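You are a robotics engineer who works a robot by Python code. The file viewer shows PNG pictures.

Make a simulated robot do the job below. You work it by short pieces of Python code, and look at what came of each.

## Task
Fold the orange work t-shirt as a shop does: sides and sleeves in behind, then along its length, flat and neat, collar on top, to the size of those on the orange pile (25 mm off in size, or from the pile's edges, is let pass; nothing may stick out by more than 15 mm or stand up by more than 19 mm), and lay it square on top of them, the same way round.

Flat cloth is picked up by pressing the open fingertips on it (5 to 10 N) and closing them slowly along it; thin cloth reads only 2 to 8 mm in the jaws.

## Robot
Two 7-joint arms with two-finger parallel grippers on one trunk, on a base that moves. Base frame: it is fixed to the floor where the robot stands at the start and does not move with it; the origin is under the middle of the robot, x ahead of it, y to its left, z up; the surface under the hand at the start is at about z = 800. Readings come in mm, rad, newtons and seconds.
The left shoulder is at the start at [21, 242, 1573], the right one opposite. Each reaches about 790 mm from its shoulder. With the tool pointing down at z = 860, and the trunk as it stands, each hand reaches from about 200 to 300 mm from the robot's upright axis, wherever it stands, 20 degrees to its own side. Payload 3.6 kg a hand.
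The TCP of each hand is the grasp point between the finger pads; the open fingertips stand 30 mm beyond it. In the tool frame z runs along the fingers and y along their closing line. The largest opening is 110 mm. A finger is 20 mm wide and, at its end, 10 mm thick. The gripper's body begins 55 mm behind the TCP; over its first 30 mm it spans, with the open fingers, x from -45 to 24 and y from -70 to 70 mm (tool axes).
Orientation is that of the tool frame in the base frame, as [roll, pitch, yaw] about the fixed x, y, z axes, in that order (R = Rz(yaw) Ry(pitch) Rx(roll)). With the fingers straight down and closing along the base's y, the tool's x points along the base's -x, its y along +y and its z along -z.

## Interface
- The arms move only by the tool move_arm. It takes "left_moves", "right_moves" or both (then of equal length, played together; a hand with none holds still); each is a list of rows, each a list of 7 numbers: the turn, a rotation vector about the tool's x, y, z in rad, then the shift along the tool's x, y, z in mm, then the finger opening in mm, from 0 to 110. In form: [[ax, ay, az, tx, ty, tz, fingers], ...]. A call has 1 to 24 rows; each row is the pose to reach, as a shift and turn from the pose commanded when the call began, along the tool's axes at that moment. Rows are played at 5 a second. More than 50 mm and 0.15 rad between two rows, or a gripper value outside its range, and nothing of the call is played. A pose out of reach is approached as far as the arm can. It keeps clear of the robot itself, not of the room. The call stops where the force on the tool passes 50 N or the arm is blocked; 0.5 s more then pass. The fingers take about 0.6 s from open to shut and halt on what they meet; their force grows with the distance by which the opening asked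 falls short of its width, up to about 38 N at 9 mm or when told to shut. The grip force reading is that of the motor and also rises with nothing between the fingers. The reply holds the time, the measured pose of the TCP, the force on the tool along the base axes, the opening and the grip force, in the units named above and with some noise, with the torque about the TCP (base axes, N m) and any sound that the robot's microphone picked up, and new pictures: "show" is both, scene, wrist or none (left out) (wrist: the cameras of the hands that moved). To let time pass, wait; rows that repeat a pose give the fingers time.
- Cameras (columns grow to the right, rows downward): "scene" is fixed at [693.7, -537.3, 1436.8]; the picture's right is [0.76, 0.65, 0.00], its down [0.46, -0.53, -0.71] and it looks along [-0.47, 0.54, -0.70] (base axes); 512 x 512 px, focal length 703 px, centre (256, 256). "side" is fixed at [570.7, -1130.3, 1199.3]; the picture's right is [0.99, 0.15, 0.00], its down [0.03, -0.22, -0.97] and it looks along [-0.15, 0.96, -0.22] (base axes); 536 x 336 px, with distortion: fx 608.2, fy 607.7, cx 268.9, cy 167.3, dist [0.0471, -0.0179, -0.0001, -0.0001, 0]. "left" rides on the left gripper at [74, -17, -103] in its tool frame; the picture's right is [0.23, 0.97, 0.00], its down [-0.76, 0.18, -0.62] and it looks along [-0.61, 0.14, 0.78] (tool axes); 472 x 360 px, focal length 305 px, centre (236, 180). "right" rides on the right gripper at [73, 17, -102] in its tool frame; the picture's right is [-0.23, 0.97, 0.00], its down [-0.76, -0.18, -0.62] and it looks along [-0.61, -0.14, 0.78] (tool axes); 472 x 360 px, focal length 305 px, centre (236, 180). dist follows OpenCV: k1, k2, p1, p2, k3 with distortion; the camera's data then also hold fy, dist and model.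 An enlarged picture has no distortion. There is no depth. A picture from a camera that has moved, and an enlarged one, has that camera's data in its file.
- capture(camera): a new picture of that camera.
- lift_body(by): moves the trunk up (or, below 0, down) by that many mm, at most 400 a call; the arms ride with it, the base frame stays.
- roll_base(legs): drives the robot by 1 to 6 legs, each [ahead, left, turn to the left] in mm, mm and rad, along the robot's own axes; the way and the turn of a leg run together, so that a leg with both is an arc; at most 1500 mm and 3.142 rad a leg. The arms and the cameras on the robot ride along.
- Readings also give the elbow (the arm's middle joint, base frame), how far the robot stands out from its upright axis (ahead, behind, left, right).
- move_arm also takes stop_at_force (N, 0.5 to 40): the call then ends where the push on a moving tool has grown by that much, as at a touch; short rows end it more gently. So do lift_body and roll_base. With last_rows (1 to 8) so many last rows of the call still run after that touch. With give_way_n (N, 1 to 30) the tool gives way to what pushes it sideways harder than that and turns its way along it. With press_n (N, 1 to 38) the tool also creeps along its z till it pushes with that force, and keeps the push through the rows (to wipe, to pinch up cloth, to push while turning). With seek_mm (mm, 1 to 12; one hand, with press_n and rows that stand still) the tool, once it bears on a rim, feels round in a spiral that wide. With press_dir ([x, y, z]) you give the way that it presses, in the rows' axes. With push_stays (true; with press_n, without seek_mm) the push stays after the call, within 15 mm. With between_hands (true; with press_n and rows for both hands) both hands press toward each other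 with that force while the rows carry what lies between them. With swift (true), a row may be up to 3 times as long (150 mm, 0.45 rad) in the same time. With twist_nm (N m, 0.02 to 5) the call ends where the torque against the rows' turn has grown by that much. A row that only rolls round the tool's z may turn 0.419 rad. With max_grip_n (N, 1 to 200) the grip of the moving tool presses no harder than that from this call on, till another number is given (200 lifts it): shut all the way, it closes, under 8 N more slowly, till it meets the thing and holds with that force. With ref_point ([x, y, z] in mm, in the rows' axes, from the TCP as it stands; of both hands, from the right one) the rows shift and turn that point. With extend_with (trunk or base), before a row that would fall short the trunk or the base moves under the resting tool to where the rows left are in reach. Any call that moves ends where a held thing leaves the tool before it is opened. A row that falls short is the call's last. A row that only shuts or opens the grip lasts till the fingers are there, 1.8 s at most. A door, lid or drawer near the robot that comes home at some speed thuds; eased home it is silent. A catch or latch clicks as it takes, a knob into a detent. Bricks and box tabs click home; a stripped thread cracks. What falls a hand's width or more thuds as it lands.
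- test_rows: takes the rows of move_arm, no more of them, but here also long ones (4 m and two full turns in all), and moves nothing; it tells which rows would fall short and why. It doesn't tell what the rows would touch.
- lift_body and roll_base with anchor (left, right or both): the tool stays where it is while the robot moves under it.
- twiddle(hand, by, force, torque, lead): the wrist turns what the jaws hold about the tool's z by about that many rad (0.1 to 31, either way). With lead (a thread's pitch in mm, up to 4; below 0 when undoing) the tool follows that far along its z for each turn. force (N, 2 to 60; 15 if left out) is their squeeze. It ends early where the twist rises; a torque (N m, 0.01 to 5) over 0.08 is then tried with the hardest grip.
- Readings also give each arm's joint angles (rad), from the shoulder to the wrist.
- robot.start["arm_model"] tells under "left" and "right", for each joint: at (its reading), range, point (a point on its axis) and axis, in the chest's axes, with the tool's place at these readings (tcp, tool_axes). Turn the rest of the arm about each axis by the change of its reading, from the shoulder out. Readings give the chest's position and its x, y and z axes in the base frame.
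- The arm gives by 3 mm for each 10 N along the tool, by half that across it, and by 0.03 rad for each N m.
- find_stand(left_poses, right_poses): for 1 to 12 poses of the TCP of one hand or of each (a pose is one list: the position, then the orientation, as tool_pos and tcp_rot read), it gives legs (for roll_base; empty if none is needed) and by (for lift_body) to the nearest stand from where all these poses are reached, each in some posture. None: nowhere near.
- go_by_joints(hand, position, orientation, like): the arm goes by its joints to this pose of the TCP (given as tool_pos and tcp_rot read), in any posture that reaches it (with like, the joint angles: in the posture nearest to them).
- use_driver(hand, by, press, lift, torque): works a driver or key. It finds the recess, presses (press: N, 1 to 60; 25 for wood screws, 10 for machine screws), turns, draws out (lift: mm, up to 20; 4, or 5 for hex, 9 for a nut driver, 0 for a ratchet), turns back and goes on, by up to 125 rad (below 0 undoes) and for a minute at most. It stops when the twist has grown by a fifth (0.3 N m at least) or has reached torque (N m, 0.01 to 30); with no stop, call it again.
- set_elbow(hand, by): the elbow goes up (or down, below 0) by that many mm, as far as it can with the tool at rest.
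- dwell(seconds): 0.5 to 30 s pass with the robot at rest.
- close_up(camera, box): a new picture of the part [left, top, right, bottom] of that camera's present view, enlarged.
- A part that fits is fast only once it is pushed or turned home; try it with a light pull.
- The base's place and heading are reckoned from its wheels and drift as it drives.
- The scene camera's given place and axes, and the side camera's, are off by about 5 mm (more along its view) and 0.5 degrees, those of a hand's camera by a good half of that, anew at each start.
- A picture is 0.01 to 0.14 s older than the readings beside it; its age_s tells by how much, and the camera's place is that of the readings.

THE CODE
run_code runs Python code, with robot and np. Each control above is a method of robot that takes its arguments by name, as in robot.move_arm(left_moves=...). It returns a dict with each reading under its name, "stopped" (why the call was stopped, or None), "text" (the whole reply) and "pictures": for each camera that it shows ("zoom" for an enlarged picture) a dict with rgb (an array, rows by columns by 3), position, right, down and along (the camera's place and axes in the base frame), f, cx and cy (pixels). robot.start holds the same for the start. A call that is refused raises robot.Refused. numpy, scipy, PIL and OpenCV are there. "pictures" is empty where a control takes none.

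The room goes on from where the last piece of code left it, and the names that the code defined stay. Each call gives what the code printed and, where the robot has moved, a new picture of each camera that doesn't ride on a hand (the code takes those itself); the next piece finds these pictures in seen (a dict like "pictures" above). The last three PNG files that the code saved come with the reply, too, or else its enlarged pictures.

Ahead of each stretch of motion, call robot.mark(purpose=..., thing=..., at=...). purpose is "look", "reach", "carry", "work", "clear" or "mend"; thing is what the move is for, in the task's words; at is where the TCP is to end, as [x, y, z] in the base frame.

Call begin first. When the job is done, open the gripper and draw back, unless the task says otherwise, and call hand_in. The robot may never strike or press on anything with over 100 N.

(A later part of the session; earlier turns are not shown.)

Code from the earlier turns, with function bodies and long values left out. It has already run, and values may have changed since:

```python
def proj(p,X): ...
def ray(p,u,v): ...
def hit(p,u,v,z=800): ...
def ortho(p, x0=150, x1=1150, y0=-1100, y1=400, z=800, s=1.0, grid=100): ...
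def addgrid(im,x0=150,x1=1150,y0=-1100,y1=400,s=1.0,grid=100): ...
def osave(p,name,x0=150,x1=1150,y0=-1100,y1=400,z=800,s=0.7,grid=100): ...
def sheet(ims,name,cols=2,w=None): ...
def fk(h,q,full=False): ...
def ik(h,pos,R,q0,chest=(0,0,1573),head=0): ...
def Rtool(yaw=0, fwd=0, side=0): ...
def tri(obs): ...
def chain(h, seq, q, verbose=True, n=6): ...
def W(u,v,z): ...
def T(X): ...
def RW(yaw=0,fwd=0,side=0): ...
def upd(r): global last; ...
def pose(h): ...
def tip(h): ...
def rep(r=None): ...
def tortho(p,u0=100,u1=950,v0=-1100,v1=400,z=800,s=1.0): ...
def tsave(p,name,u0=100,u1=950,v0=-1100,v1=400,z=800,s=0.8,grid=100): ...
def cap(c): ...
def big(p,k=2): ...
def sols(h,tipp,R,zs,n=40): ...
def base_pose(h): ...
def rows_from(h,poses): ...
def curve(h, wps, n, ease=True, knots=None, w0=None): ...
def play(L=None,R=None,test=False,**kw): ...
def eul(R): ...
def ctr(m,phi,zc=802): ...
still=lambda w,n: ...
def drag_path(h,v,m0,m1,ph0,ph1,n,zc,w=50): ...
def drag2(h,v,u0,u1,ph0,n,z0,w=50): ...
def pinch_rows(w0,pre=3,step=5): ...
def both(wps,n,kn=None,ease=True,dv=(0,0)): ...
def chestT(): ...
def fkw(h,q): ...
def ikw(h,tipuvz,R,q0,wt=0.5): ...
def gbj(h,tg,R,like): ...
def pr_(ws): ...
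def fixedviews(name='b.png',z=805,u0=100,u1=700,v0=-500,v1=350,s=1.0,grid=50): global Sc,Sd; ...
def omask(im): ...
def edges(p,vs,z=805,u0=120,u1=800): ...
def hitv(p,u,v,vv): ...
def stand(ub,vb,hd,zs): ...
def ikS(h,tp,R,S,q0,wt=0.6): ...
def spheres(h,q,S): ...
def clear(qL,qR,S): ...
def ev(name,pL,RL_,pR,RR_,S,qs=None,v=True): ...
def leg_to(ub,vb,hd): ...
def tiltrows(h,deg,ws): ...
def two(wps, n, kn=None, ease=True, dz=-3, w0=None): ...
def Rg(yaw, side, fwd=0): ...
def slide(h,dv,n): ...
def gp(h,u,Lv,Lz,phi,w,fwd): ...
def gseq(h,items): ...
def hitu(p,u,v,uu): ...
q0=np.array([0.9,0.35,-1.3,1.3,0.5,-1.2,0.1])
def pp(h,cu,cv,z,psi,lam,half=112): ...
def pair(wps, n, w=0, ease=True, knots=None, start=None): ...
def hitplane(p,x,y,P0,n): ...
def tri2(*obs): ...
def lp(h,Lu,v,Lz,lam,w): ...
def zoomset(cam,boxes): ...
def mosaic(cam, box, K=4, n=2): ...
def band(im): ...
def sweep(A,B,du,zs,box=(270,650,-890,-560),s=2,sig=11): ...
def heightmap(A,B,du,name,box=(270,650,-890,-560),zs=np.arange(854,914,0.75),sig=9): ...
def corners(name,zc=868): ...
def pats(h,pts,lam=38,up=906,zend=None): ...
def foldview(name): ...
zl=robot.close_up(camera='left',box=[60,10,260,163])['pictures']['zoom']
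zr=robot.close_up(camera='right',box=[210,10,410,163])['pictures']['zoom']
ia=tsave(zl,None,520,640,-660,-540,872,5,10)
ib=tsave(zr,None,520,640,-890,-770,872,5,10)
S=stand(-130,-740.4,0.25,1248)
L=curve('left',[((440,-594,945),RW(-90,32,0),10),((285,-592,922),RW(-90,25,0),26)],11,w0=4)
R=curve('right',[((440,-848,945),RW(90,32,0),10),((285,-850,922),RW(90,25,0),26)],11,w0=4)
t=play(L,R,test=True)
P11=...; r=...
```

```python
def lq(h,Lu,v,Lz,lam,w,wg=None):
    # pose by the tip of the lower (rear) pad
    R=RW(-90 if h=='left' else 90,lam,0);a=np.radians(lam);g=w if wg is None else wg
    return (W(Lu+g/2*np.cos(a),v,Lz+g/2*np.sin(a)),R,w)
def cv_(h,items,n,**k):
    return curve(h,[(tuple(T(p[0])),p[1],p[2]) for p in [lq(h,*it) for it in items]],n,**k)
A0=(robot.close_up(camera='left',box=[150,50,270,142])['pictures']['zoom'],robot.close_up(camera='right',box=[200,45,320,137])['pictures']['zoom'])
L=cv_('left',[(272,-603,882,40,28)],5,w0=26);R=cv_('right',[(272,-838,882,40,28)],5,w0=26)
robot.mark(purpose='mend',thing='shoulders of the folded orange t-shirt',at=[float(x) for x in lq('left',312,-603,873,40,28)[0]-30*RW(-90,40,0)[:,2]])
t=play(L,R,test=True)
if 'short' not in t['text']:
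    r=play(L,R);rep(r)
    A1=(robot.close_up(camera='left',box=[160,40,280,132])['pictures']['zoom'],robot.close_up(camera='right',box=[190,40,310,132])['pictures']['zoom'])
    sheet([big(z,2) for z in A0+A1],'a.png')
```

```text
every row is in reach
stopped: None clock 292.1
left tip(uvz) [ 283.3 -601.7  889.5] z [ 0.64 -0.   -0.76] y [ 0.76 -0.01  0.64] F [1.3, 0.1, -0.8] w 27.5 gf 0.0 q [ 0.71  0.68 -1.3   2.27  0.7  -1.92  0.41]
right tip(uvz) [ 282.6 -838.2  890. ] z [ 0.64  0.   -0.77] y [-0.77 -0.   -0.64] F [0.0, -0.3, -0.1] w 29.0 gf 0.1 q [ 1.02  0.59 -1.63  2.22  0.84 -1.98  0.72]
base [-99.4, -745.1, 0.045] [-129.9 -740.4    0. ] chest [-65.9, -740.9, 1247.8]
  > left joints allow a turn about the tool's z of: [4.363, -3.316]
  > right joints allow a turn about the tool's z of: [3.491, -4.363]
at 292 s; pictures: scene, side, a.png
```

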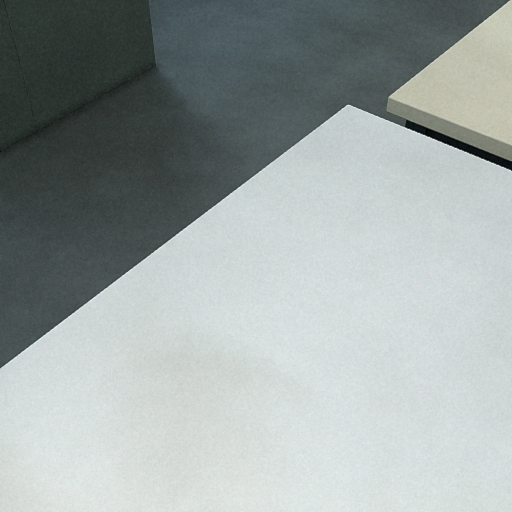

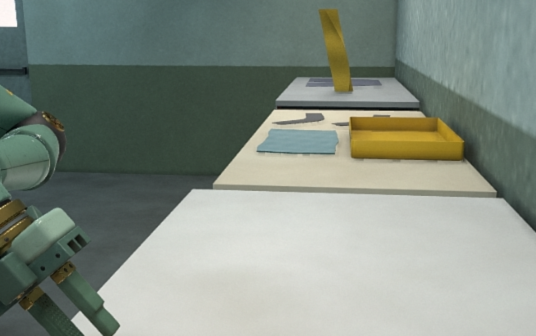

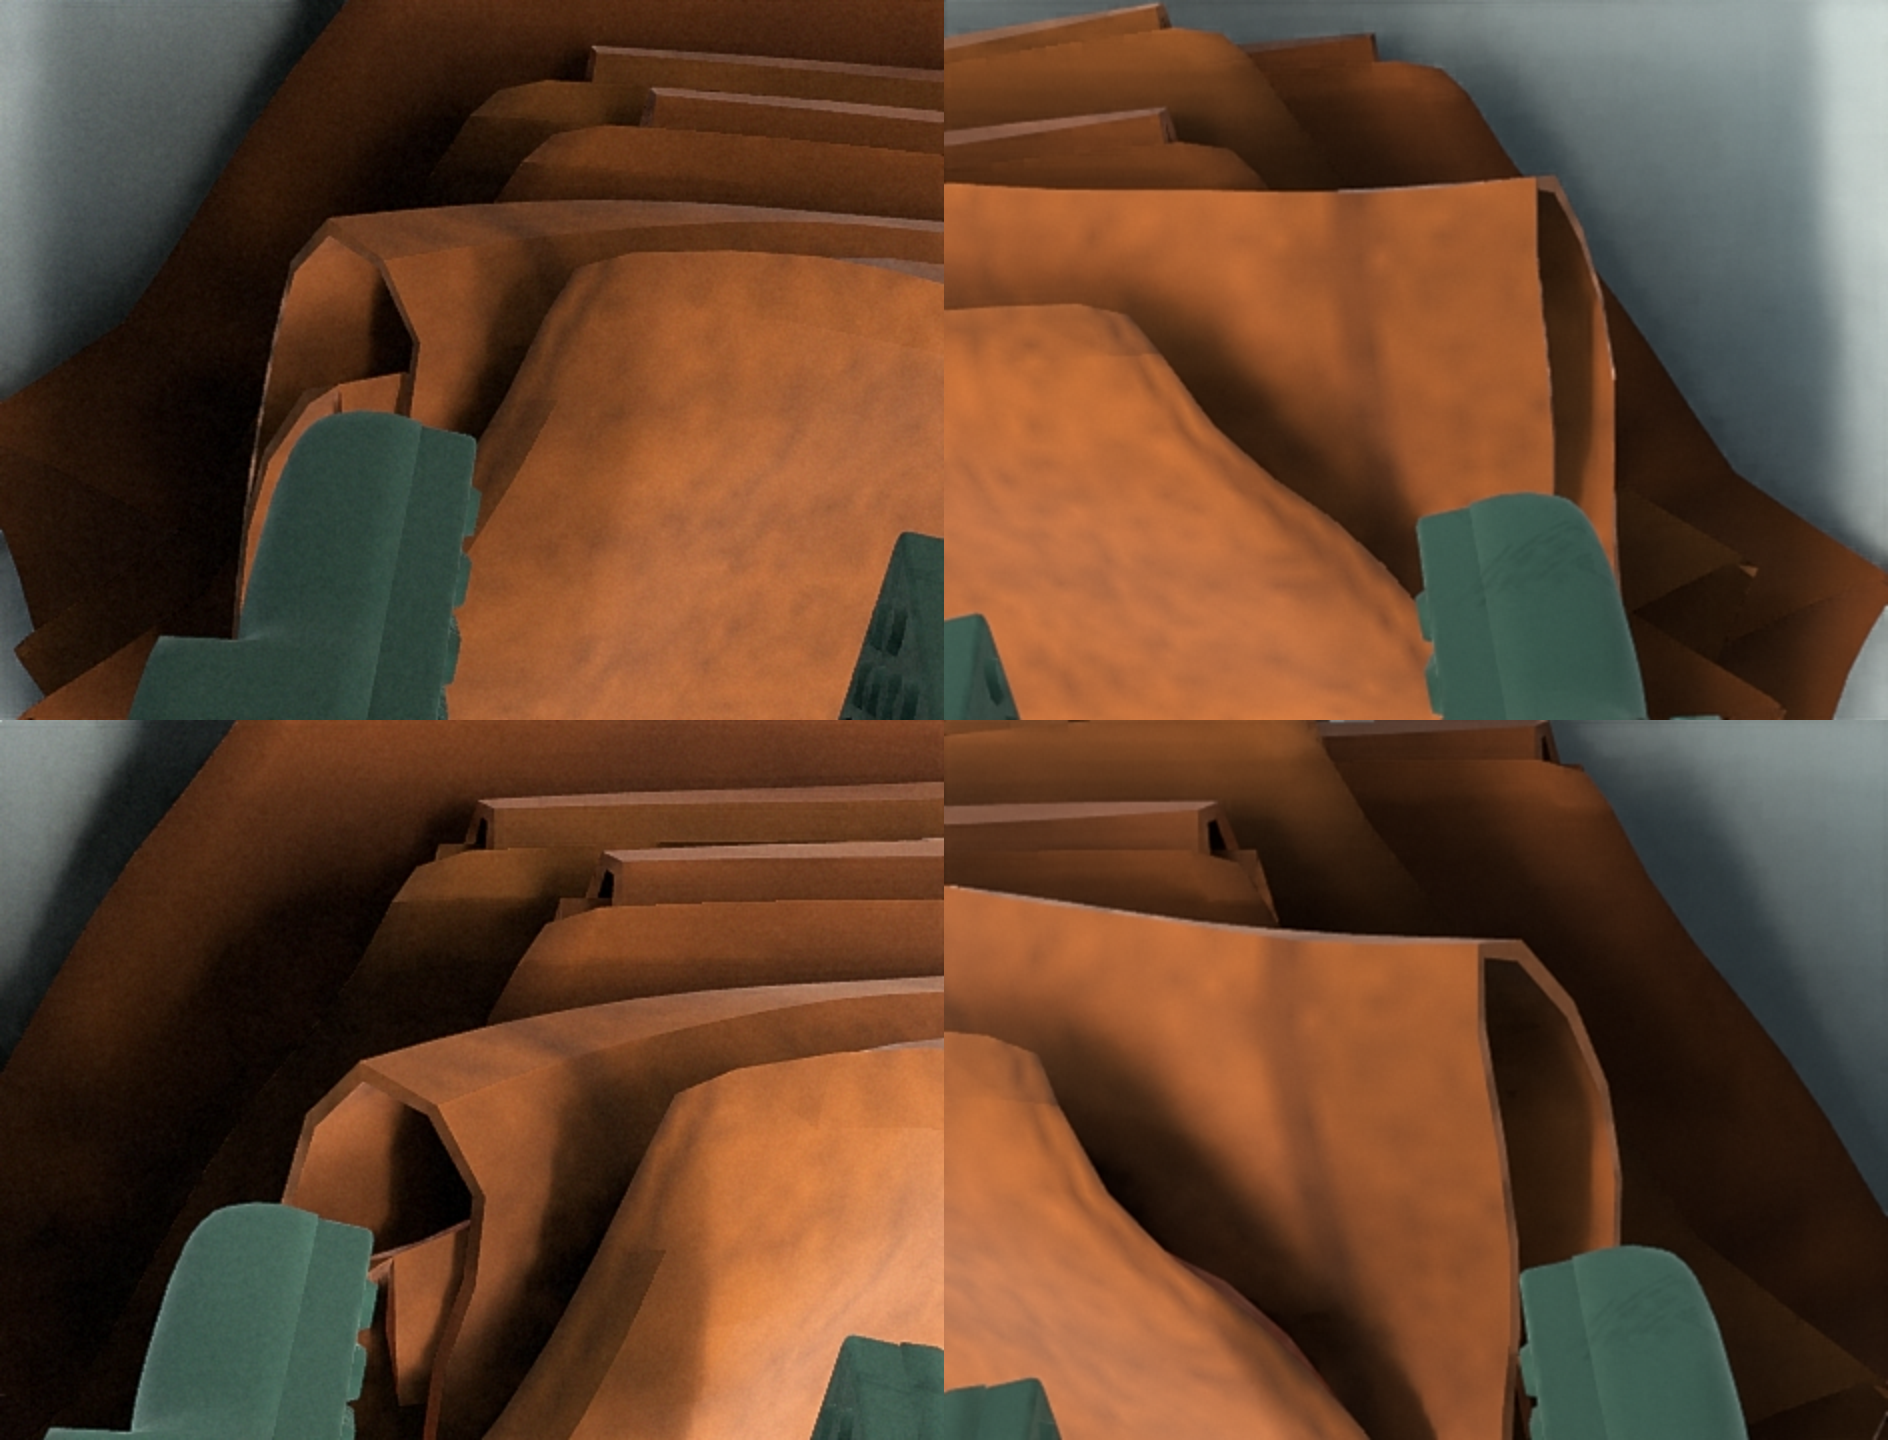

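```python
def t2(i,a,b):
    ox=0 if i==0 else 944
    return tri2((A0[i],(a[0]-ox)/2,a[1]/2),(A1[i],(b[0]-ox)/2,(b[1]-720)/2))
print('L hem corner',t2(0,(329,218),(362,1062)))
print('L hem top',t2(0,(418,345),(484,1197)))
print('L hem 2',t2(0,(385,260),(438,1108)))
print('L hem bottom',t2(0,(291,262),(307,1112)))
print('L shoulder corner',t2(0,(578,270),(678,1095)))
print('L shoulder facet',t2(0,(556,403),(666,1250)))
print('L pile hem corner',t2(0,(652,90),(608,853)))
print('R hem top corner',t2(1,(1536,180),(1480,950)))
print('R hem bottom',t2(1,(1600,290),(1605,1085)))
print('R shoulder corner',t2(1,(1127,315),(1035,1052)))
print('R shoulder facet',t2(1,(1163,355),(1057,1103)))
print('R shoulder 2',t2(1,(1210,420),(1110,1195)))
print('R pile hem corner',t2(1,(1163,108),(1213,803)))
for z in (872,876,880):
    print(z,'R',[T(hit(A1[1],(x-944)/2,(y-720)/2,z)).round(0)[:2] for x,y in((1057,1103),(1110,1195),(1170,1253),(1288,1335),(1368,1438))])
    print(z,'L',[T(hit(A1[0],x/2,(y-720)/2,z)).round(0)[:2] for x,y in((678,1095),(600,1255),(525,1380),(475,1438))])
```

```text
L hem corner (array([ 283. , -589.2,  862.2]), [0.1, 0.1])
L hem top (array([ 288.6, -595.6,  870.3]), [0.2, 0.2])
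L hem 2 (array([ 286.2, -590.5,  866.7]), [0.0, 0.0])
L hem bottom (array([ 281.5, -594.1,  859.2]), [0.2, 0.2])
L shoulder corner (array([ 297.7, -586.3,  876.6]), [0.2, 0.2])
L shoulder facet (array([ 296.1, -595.3,  880.5]), [0.2, 0.2])
L pile hem corner (array([ 318.7, -583.6,  843.7]), [0.2, 0.2])
R hem top corner (array([ 282.3, -859.1,  864.9]), [0.0, 0.0])
R hem bottom (array([ 282.5, -845.4,  854.3]), [0.2, 0.2])
R shoulder corner (array([ 313. , -855.4,  877. ]), [0.1, 0.1])
R shoulder facet (array([ 309. , -853.2,  879.7]), [0.2, 0.2])
R shoulder 2 (array([ 306.2, -847.3,  879.8]), [0.3, 0.3])
R pile hem corner (array([ 325.9, -859.3,  842. ]), [0.1, 0.1])
872 R [array([ 319., -849.]), array([ 316., -842.]), array([ 311., -838.]), array([ 301., -833.]), array([ 295., -825.])]
872 L [array([ 303., -589.]), array([ 299., -600.]), array([ 294., -609.]), array([ 291., -614.])]
876 R [array([ 314., -851.]), array([ 311., -844.]), array([ 306., -841.]), array([ 297., -835.]), array([ 291., -828.])]
876 L [array([ 298., -586.]), array([ 295., -598.]), array([ 290., -606.]), array([ 287., -610.])]
880 R [array([ 309., -854.]), array([ 306., -847.]), array([ 302., -843.]), array([ 292., -838.]), array([ 287., -831.])]
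880 L [array([ 294., -584.]), array([ 291., -595.]), array([ 286., -603.]), array([ 283., -607.])]
at 292 s; pictures: none, as the robot has not moved
```

```python
Ls=[(274,-603,877,45,28),(278,-603,873,49,28),(285,-603,872,50,28),(292,-603,872,50,28),(299,-603,872.5,50,28),(305,-603,874.5,50,28),(311,-603,876,50,28),(316,-603,876.5,50,28)]
Rs=[(275,-839,876,45,28),(280,-839,872,49,28),(288,-839,871,50,28),(296,-839,871,50,28),(304,-839,871.5,50,28),(311,-839,873.5,50,28),(318,-839,875.3,50,28),(325,-839,875.8,50,28)]
L=[lq('left',*a) for a in Ls];R=[lq('right',*a) for a in Rs]
t=play(L,R,test=True)
def jawview(name='a.png'):
    a=robot.close_up(camera='left',box=[150,50,330,187])['pictures']['zoom'];b=robot.close_up(camera='right',box=[140,50,320,187])['pictures']['zoom']
    sheet([big(a,2),big(b,2)],name);return a,b
if 'short' not in t['text']:
    r=play(L,R,stop_at_force=6);rep(r)
    J0=jawview()
    pl=cap('left');pr=cap('right');sheet([big(pl,2),big(pr,2)],'b.png')
```

```text
every row is in reach
stopped: None clock 295.1
left tip(uvz) [ 325.2 -602.3  885.6] z [ 0.77 -0.   -0.64] y [ 0.64 -0.    0.77] F [0.7, -0.2, -0.8] w 27.5 gf 0.1 q [ 0.74  0.67 -1.37  2.14  0.42 -1.73  0.38]
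right tip(uvz) [ 333.8 -839.7  885.4] z [ 0.76  0.   -0.65] y [-0.65 -0.   -0.76] F [-0.7, -0.2, 0.0] w 28.1 gf 0.2 q [ 1.06  0.58 -1.71  2.08  0.58 -1.81  0.68]
base [-99.4, -745.1, 0.045] [-129.9 -740.4    0. ] chest [-66.3, -740.8, 1249.2]
  > left joints allow a turn about the tool's z of: [4.363, -3.491]
  > right joints allow a turn about the tool's z of: [3.665, -4.363]
at 295 s; pictures: scene, side, a.png, b.png
```

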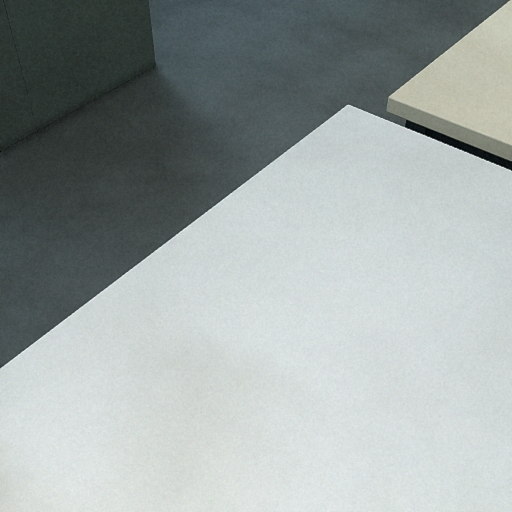

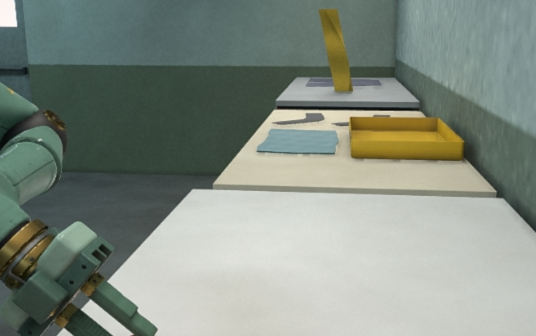

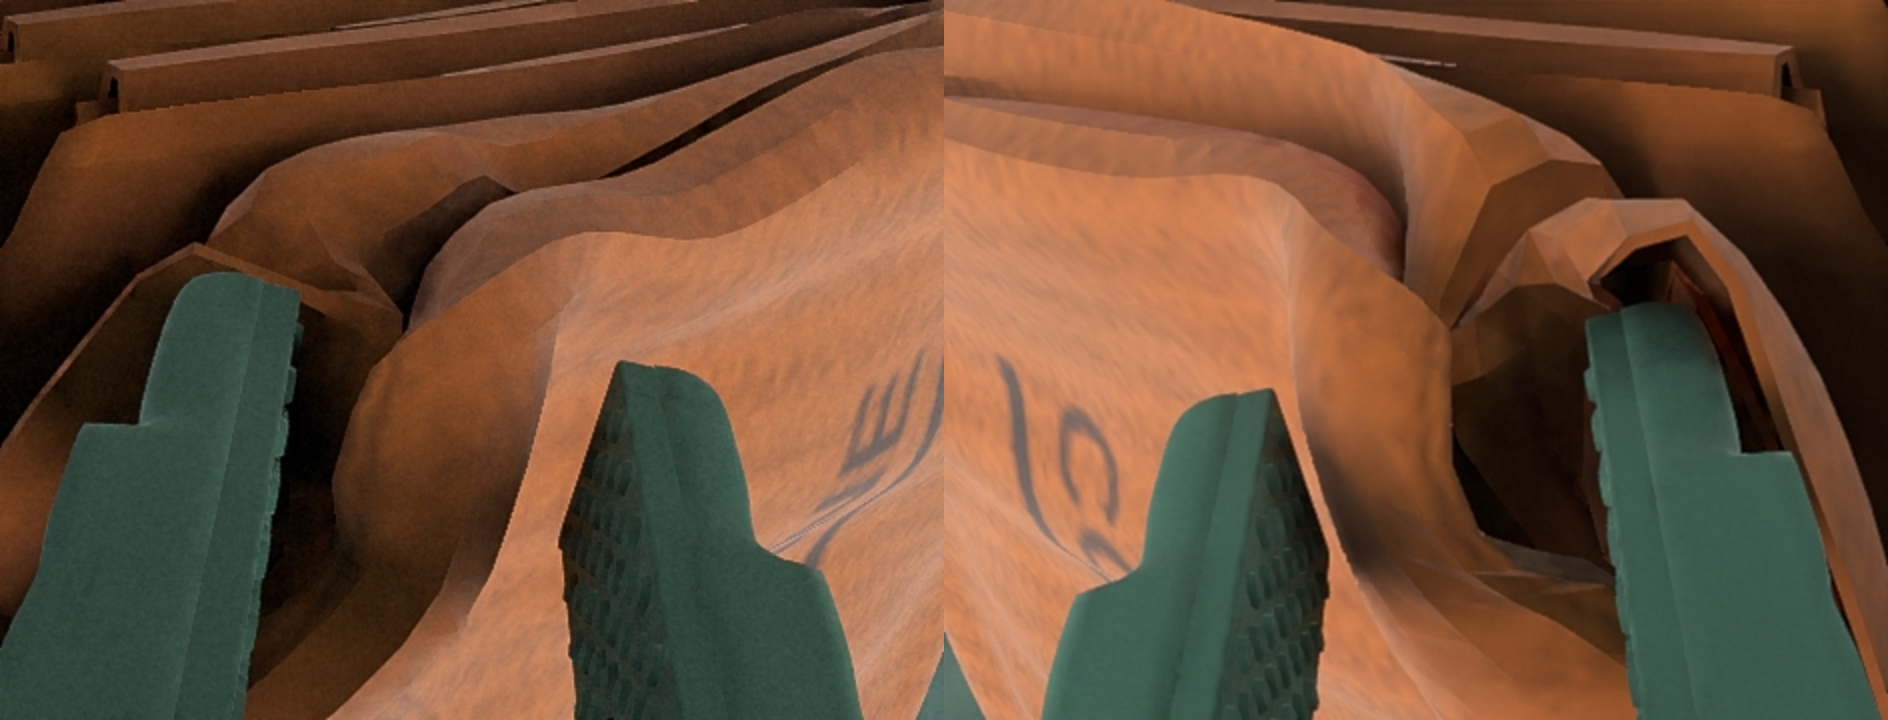

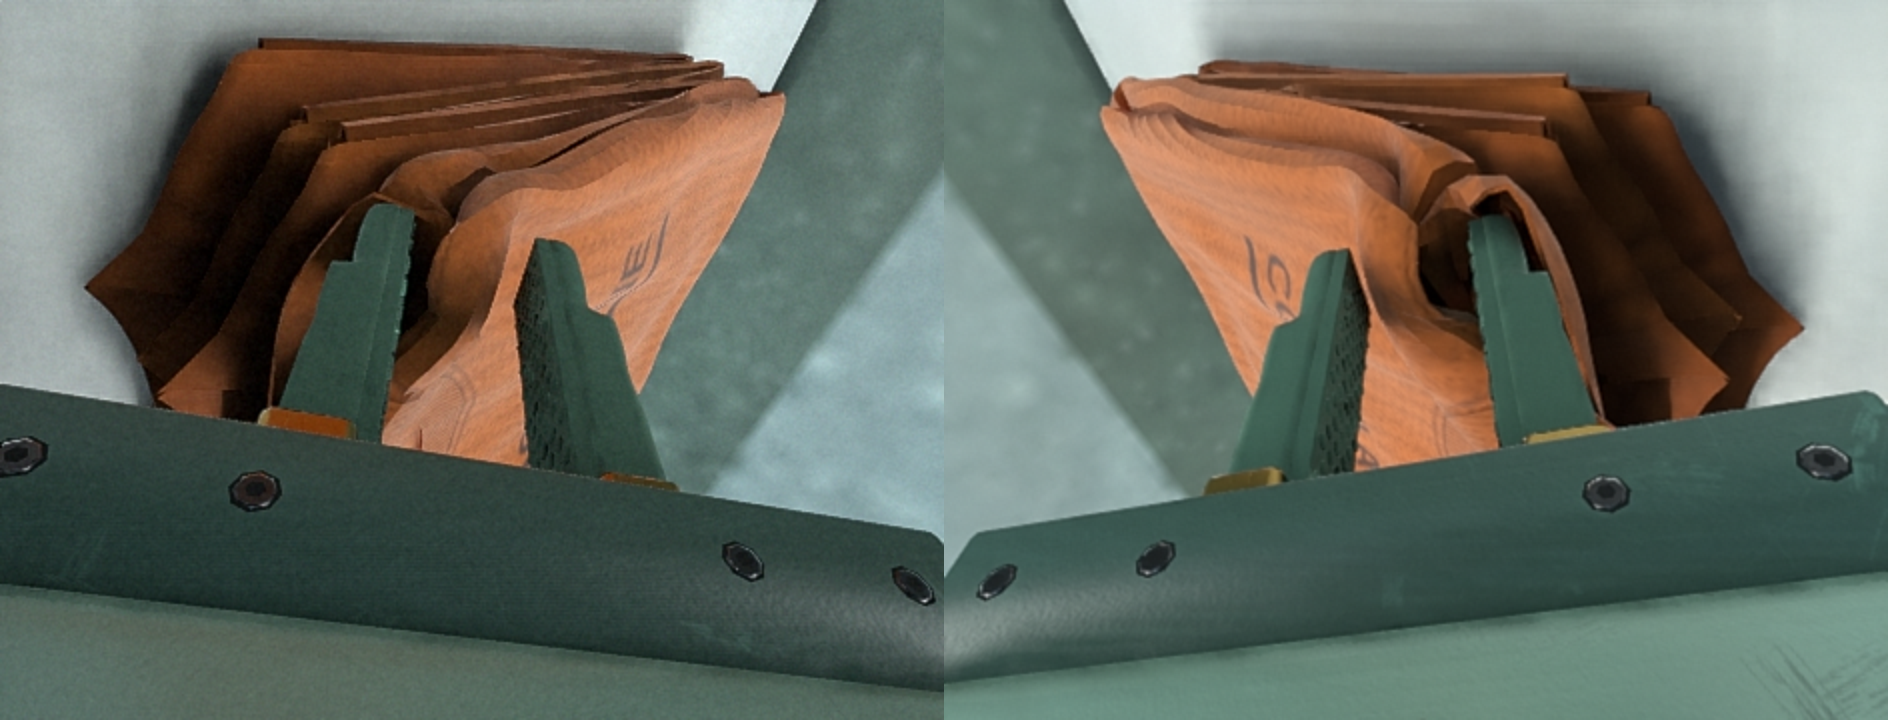

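```python
P12={'l':pl,'r':pr}
for nm,p,(x,y),z in (('P11 L',P11['l'],(775,264),887),('now L',pl,(668,213),887),('P11 R',P11['r'],(1128-944,280),880),('now R',pr,(1248-944,237),880)):
    print(nm,T(p['position']).round(0),[T(hit(p,x/2,y/2,zz)).round(0)[:2] for zz in (z-3,z,z+3)])
print('far left corner',[T(hit(pl,784/2,100/2,zz)).round(0) for zz in (872,876,880,884)])
print('far right corner',[T(hit(pr,(1102-944)/2,110/2,zz)).round(0) for zz in (872,876,880,884,888)])
a=robot.close_up(camera='left',box=[290,15,410,107])['pictures']['zoom'];b=robot.close_up(camera='right',box=[65,15,185,107])['pictures']['zoom']
c=robot.close_up(camera='left',box=[170,45,290,137])['pictures']['zoom'];d=robot.close_up(camera='right',box=[180,45,300,137])['pictures']['zoom']
sheet([big(z,2) for z in (a,b,c,d)],'a.png')
```

```text
P11 L [ 214. -518. 1034.] [array([ 468., -622.]), array([ 463., -620.]), array([ 458., -618.])]
now L [ 214. -529.  958.] [array([ 469., -621.]), array([ 459., -617.]), array([ 449., -614.])]
P11 R [ 214. -924. 1034.] [array([ 472., -807.]), array([ 467., -809.]), array([ 462., -811.])]
now R [ 222. -913.  958.] [array([ 473., -807.]), array([ 463., -811.]), array([ 454., -815.])]
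far left corner [array([ 631., -589.,  872.]), array([ 612., -587.,  876.]), array([ 592., -584.,  880.]), array([ 573., -581.,  884.])]
far right corner [array([ 645., -847.,  872.]), array([ 626., -850.,  876.]), array([ 606., -853.,  880.]), array([ 586., -856.,  884.]), array([ 566., -859.,  888.])]
at 295 s; pictures: a.png
```

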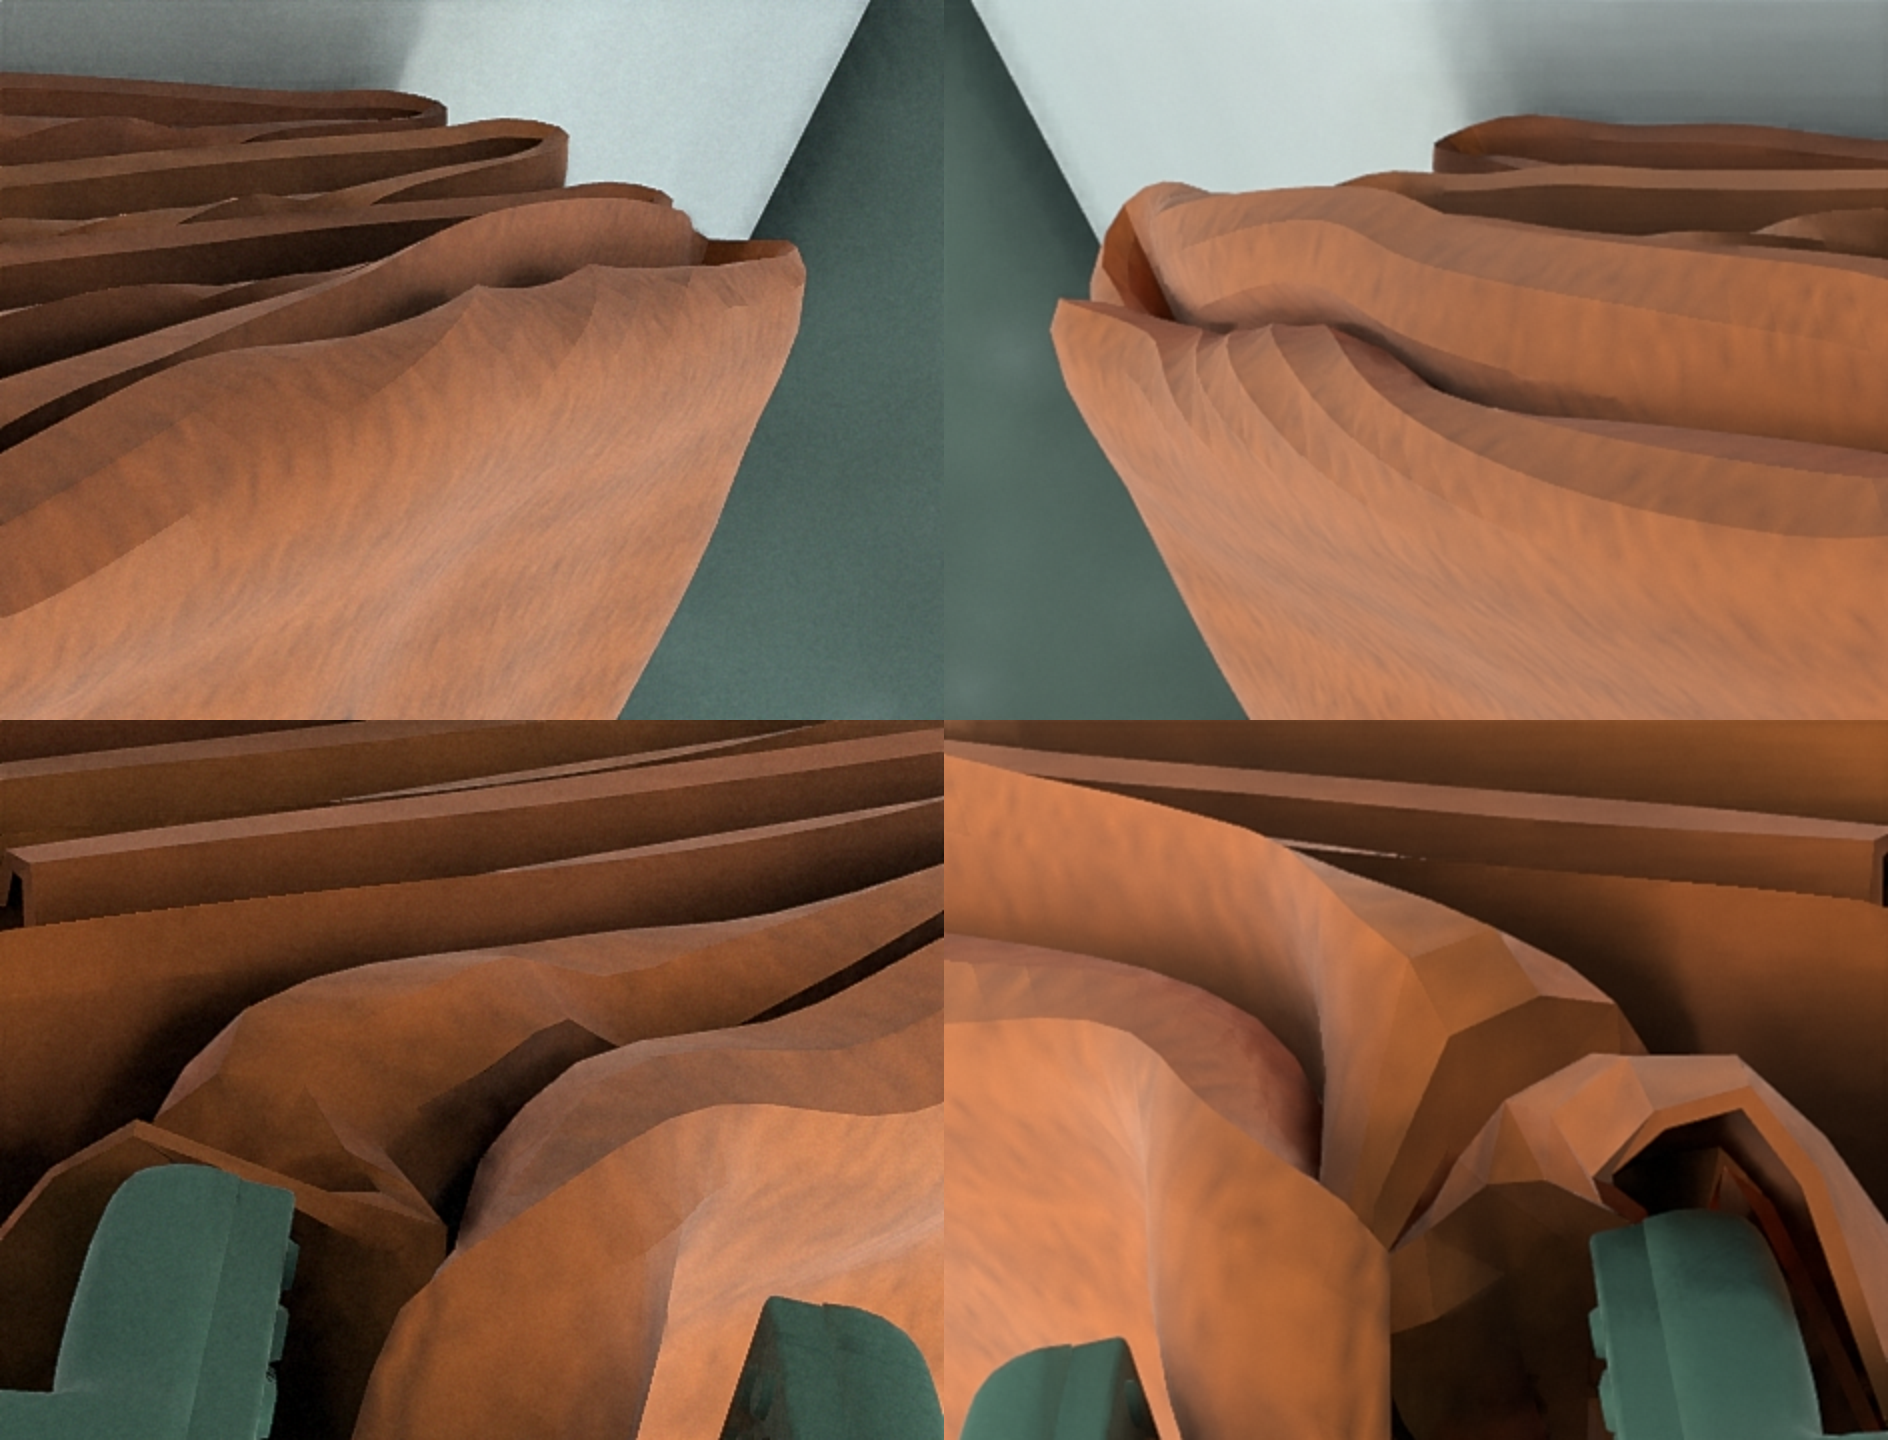

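```python
L=[lq('left',316,-603,z,50,w) for z,w in((878,31),(880.5,34),(881,34),(881,34))]
R=[lq('right',325,-839,z,50,w) for z,w in((877.5,31),(880,34),(880.5,34),(880.5,34))]
r=play(L,R);rep(r)
J1=jawview()
```

```text
stopped: None clock 296.2
left tip(uvz) [ 327.8 -602.1  892.6] z [ 0.77 -0.   -0.64] y [ 0.64 -0.    0.77] F [1.1, -0.1, -0.8] w 34.4 gf 0.1 q [ 0.74  0.67 -1.36  2.15  0.45 -1.74  0.38]
right tip(uvz) [ 335.8 -839.3  892.1] z [ 0.77  0.   -0.64] y [-0.64  0.   -0.77] F [-0.4, -0.1, 0.2] w 34.0 gf 0.2 q [ 1.06  0.58 -1.7   2.09  0.6  -1.82  0.68]
base [-99.4, -745.1, 0.045] [-129.9 -740.4    0. ] chest [-66.2, -740.8, 1249.2]
  > left joints allow a turn about the tool's z of: [4.363, -3.491]
  > right joints allow a turn about the tool's z of: [3.665, -4.363]
at 296 s; pictures: scene, side, a.png
```

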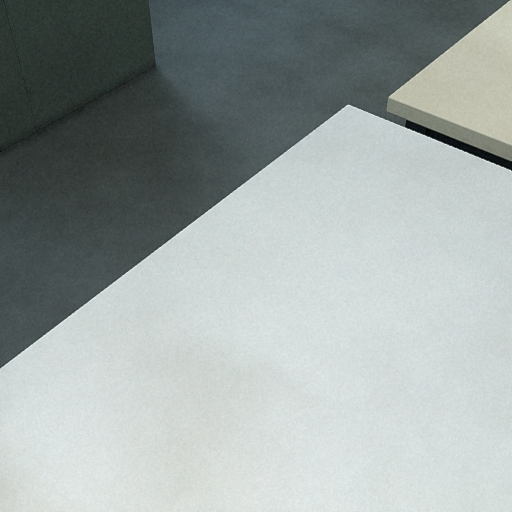

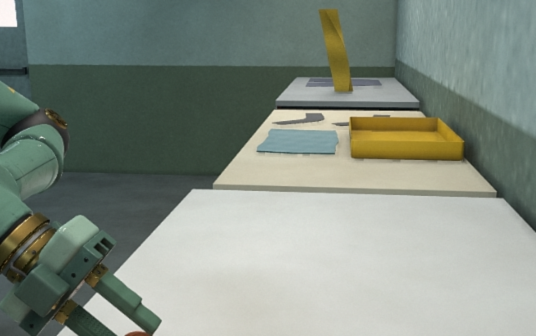

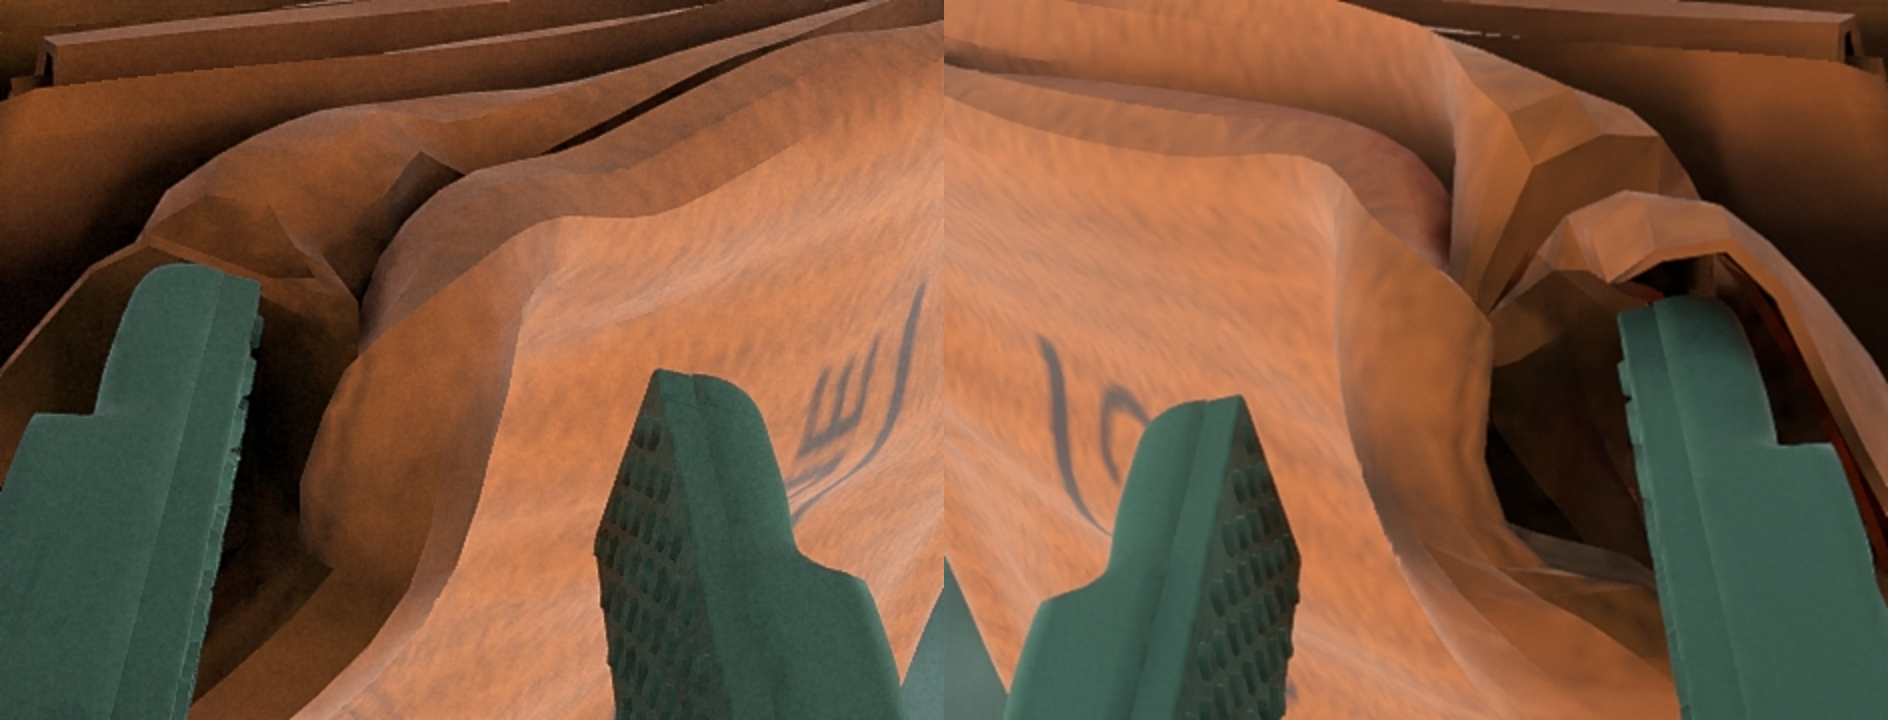

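```python
Ls=[(317,875.5),(317,873),(315,872.8),(310,872.8),(305,872.6),(300,872),(294,871),(287,870.5),(280,871),(274,875),(270,883)]
Rs=[(326,874.5),(326,871.3),(324,871),(319,871),(313,871),(307,870.3),(300,869),(292,868.5),(283,869.5),(275,874),(270,883)]
L=[lq('left',u,-603,z,50,34) for u,z in Ls];R=[lq('right',u,-839,z,50,34) for u,z in Rs]
robot.mark(purpose='mend',thing='hem of the orange t-shirt',at=[float(x) for x in L[-1][0]-30*L[-1][1][:,2]])
t=play(L,R,test=True)
if 'short' not in t['text']:
    r=play(L,R,stop_at_force=14);rep(r)
    a=robot.close_up(camera='left',box=[140,20,320,157])['pictures']['zoom'];b=robot.close_up(camera='right',box=[150,20,330,157])['pictures']['zoom']
    sheet([big(a,2),big(b,2)],'a.png');J2=(a,b)
    pl=cap('left');pr=cap('right');sheet([big(pl,2),big(pr,2)],'b.png')
```

```text
every row is in reach
stopped: None clock 299.7
left tip(uvz) [ 282.1 -601.9  894.6] z [ 0.77 -0.   -0.64] y [ 0.64 -0.    0.77] F [1.0, 0.0, -0.7] w 34.4 gf 0.1 q [ 0.64  0.69 -1.36  2.28  0.4  -1.87  0.43]
right tip(uvz) [ 281.3 -839.4  895.7] z [ 0.77  0.01 -0.64] y [-0.64 -0.   -0.77] F [-0.1, 0.1, 0.0] w 34.0 gf 0.1 q [ 0.95  0.59 -1.7   2.24  0.6  -2.03  0.78]
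base [-99.4, -745.1, 0.045] [-129.9 -740.4    0. ] chest [-66.2, -740.8, 1248.6]
  > left joints allow a turn about the tool's z of: [4.538, -3.491]
  > right joints allow a turn about the tool's z of: [3.665, -4.538]
at 300 s; pictures: scene, side, a.png, b.png
```

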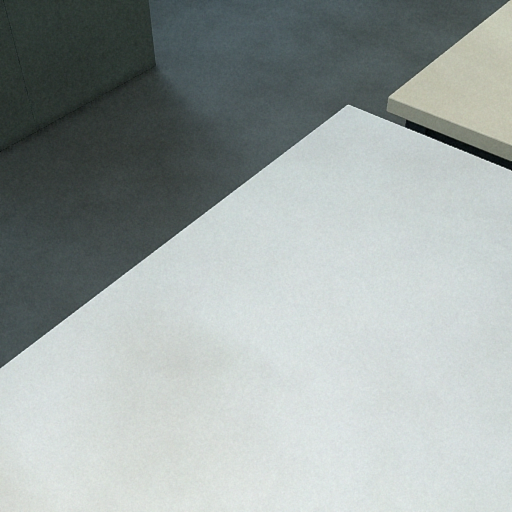

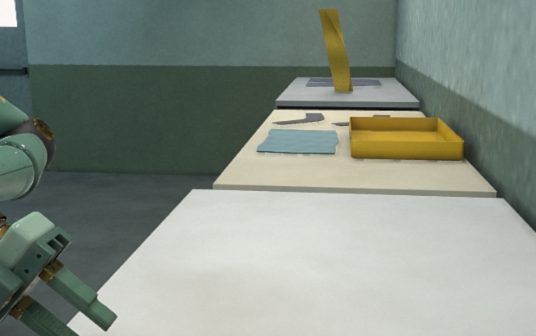

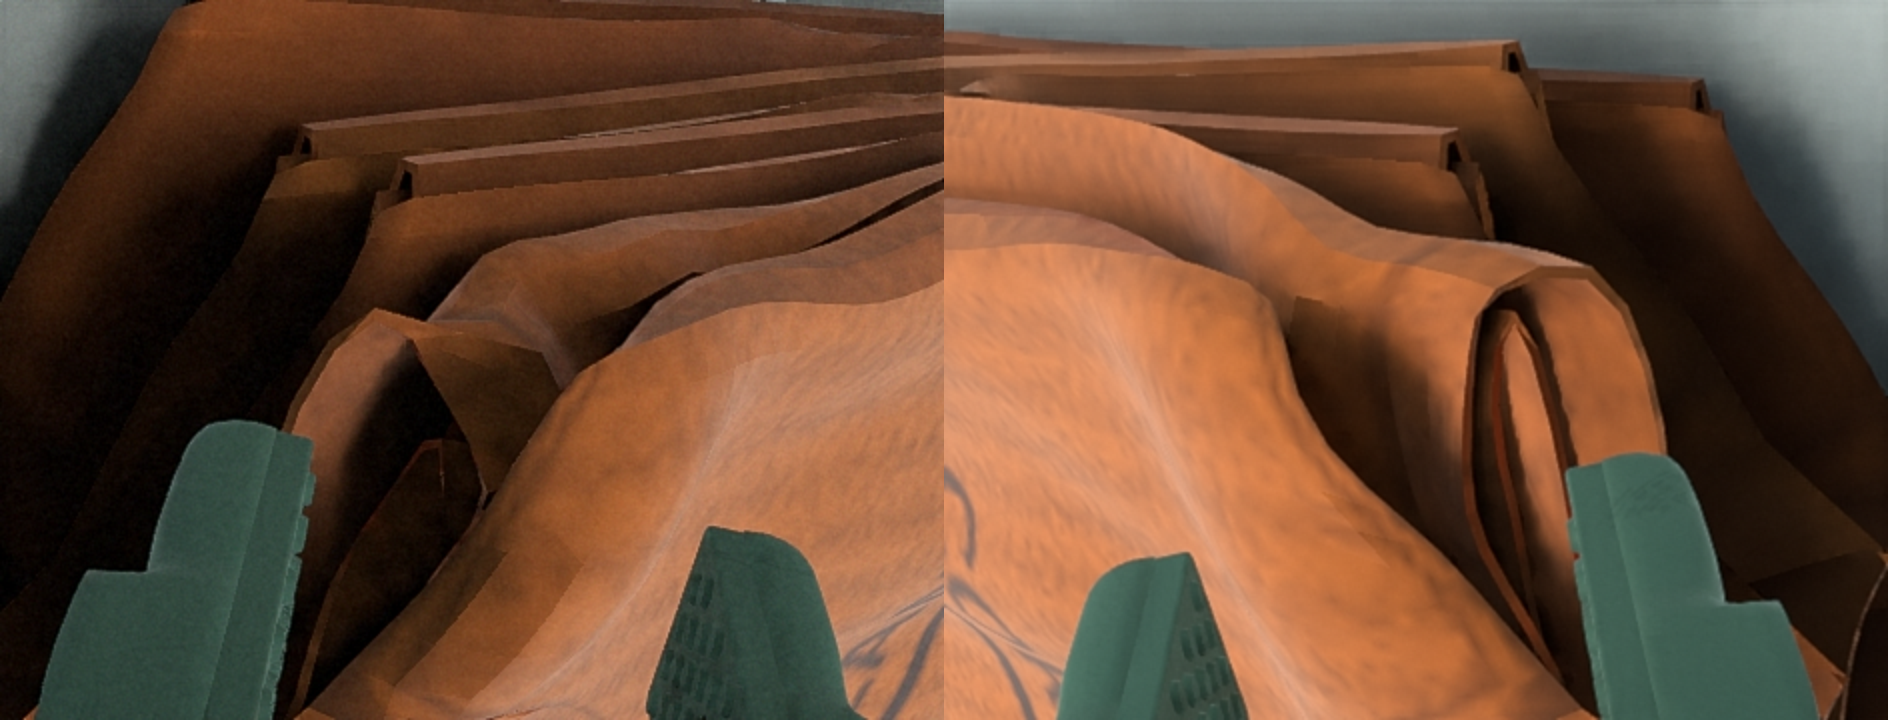

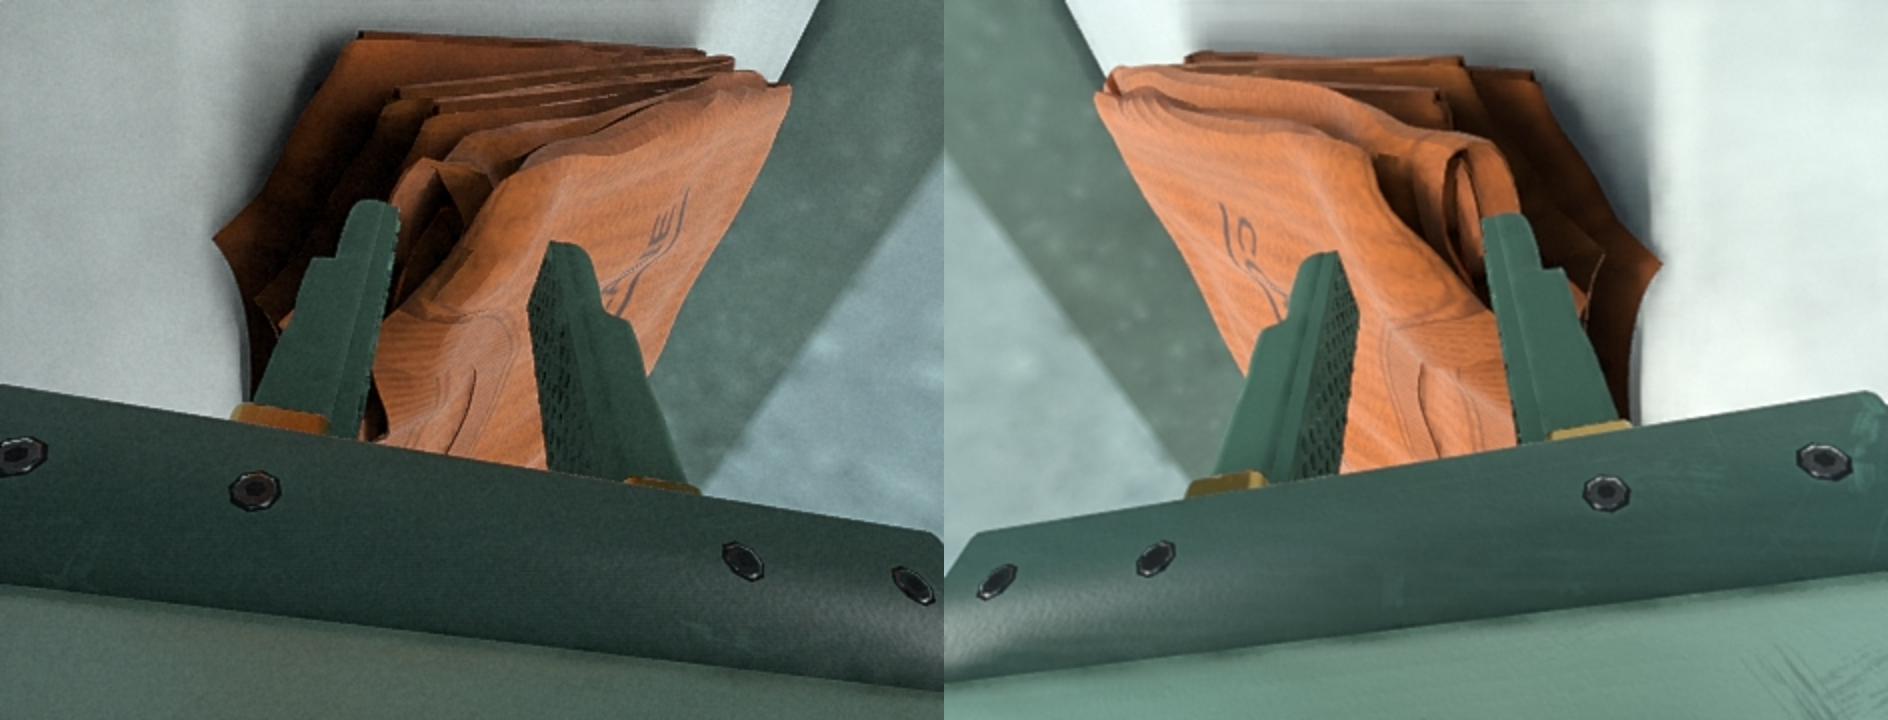

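```python
L=cv_('left',[(278,-605,895,36,34)],4,w0=34);R=cv_('right',[(282,-837,895,36,34)],4,w0=34)
robot.mark(purpose='look',thing='shoulders of the folded orange t-shirt',at=[float(x) for x in L[-1][0]-30*L[-1][1][:,2]])
r=play(L,R);rep(r)
a=robot.close_up(camera='left',box=[140,20,320,157])['pictures']['zoom'];b=robot.close_up(camera='right',box=[150,20,330,157])['pictures']['zoom']
J3=(a,b)
sheet([big(z,2) for z in J2+J3],'a.png')
sheet([tsave(a,None,250,370,-660,-540,876,5,10),tsave(b,None,250,370,-890,-770,876,5,10)],'b.png')
```

```text
stopped: None clock 301.6
left tip(uvz) [ 292.8 -603.9  902.4] z [ 0.59  0.   -0.81] y [ 0.81 -0.01  0.59] F [1.0, 0.0, -0.9] w 34.4 gf 0.2 q [ 0.73  0.65 -1.21  2.25  0.87 -2.    0.37]
right tip(uvz) [ 295.9 -837.6  903.5] z [ 0.59  0.   -0.81] y [-0.81  0.   -0.59] F [-0.5, -0.2, -0.2] w 34.0 gf 0.0 q [ 1.07  0.59 -1.57  2.2   0.99 -1.96  0.66]
base [-99.4, -745.1, 0.045] [-129.9 -740.4    0. ] chest [-66.1, -740.8, 1248.3]
  > left joints allow a turn about the tool's z of: [4.189, -3.142]
  > right joints allow a turn about the tool's z of: [3.491, -4.189]
at 302 s; pictures: scene, side, a.png, b.png
```

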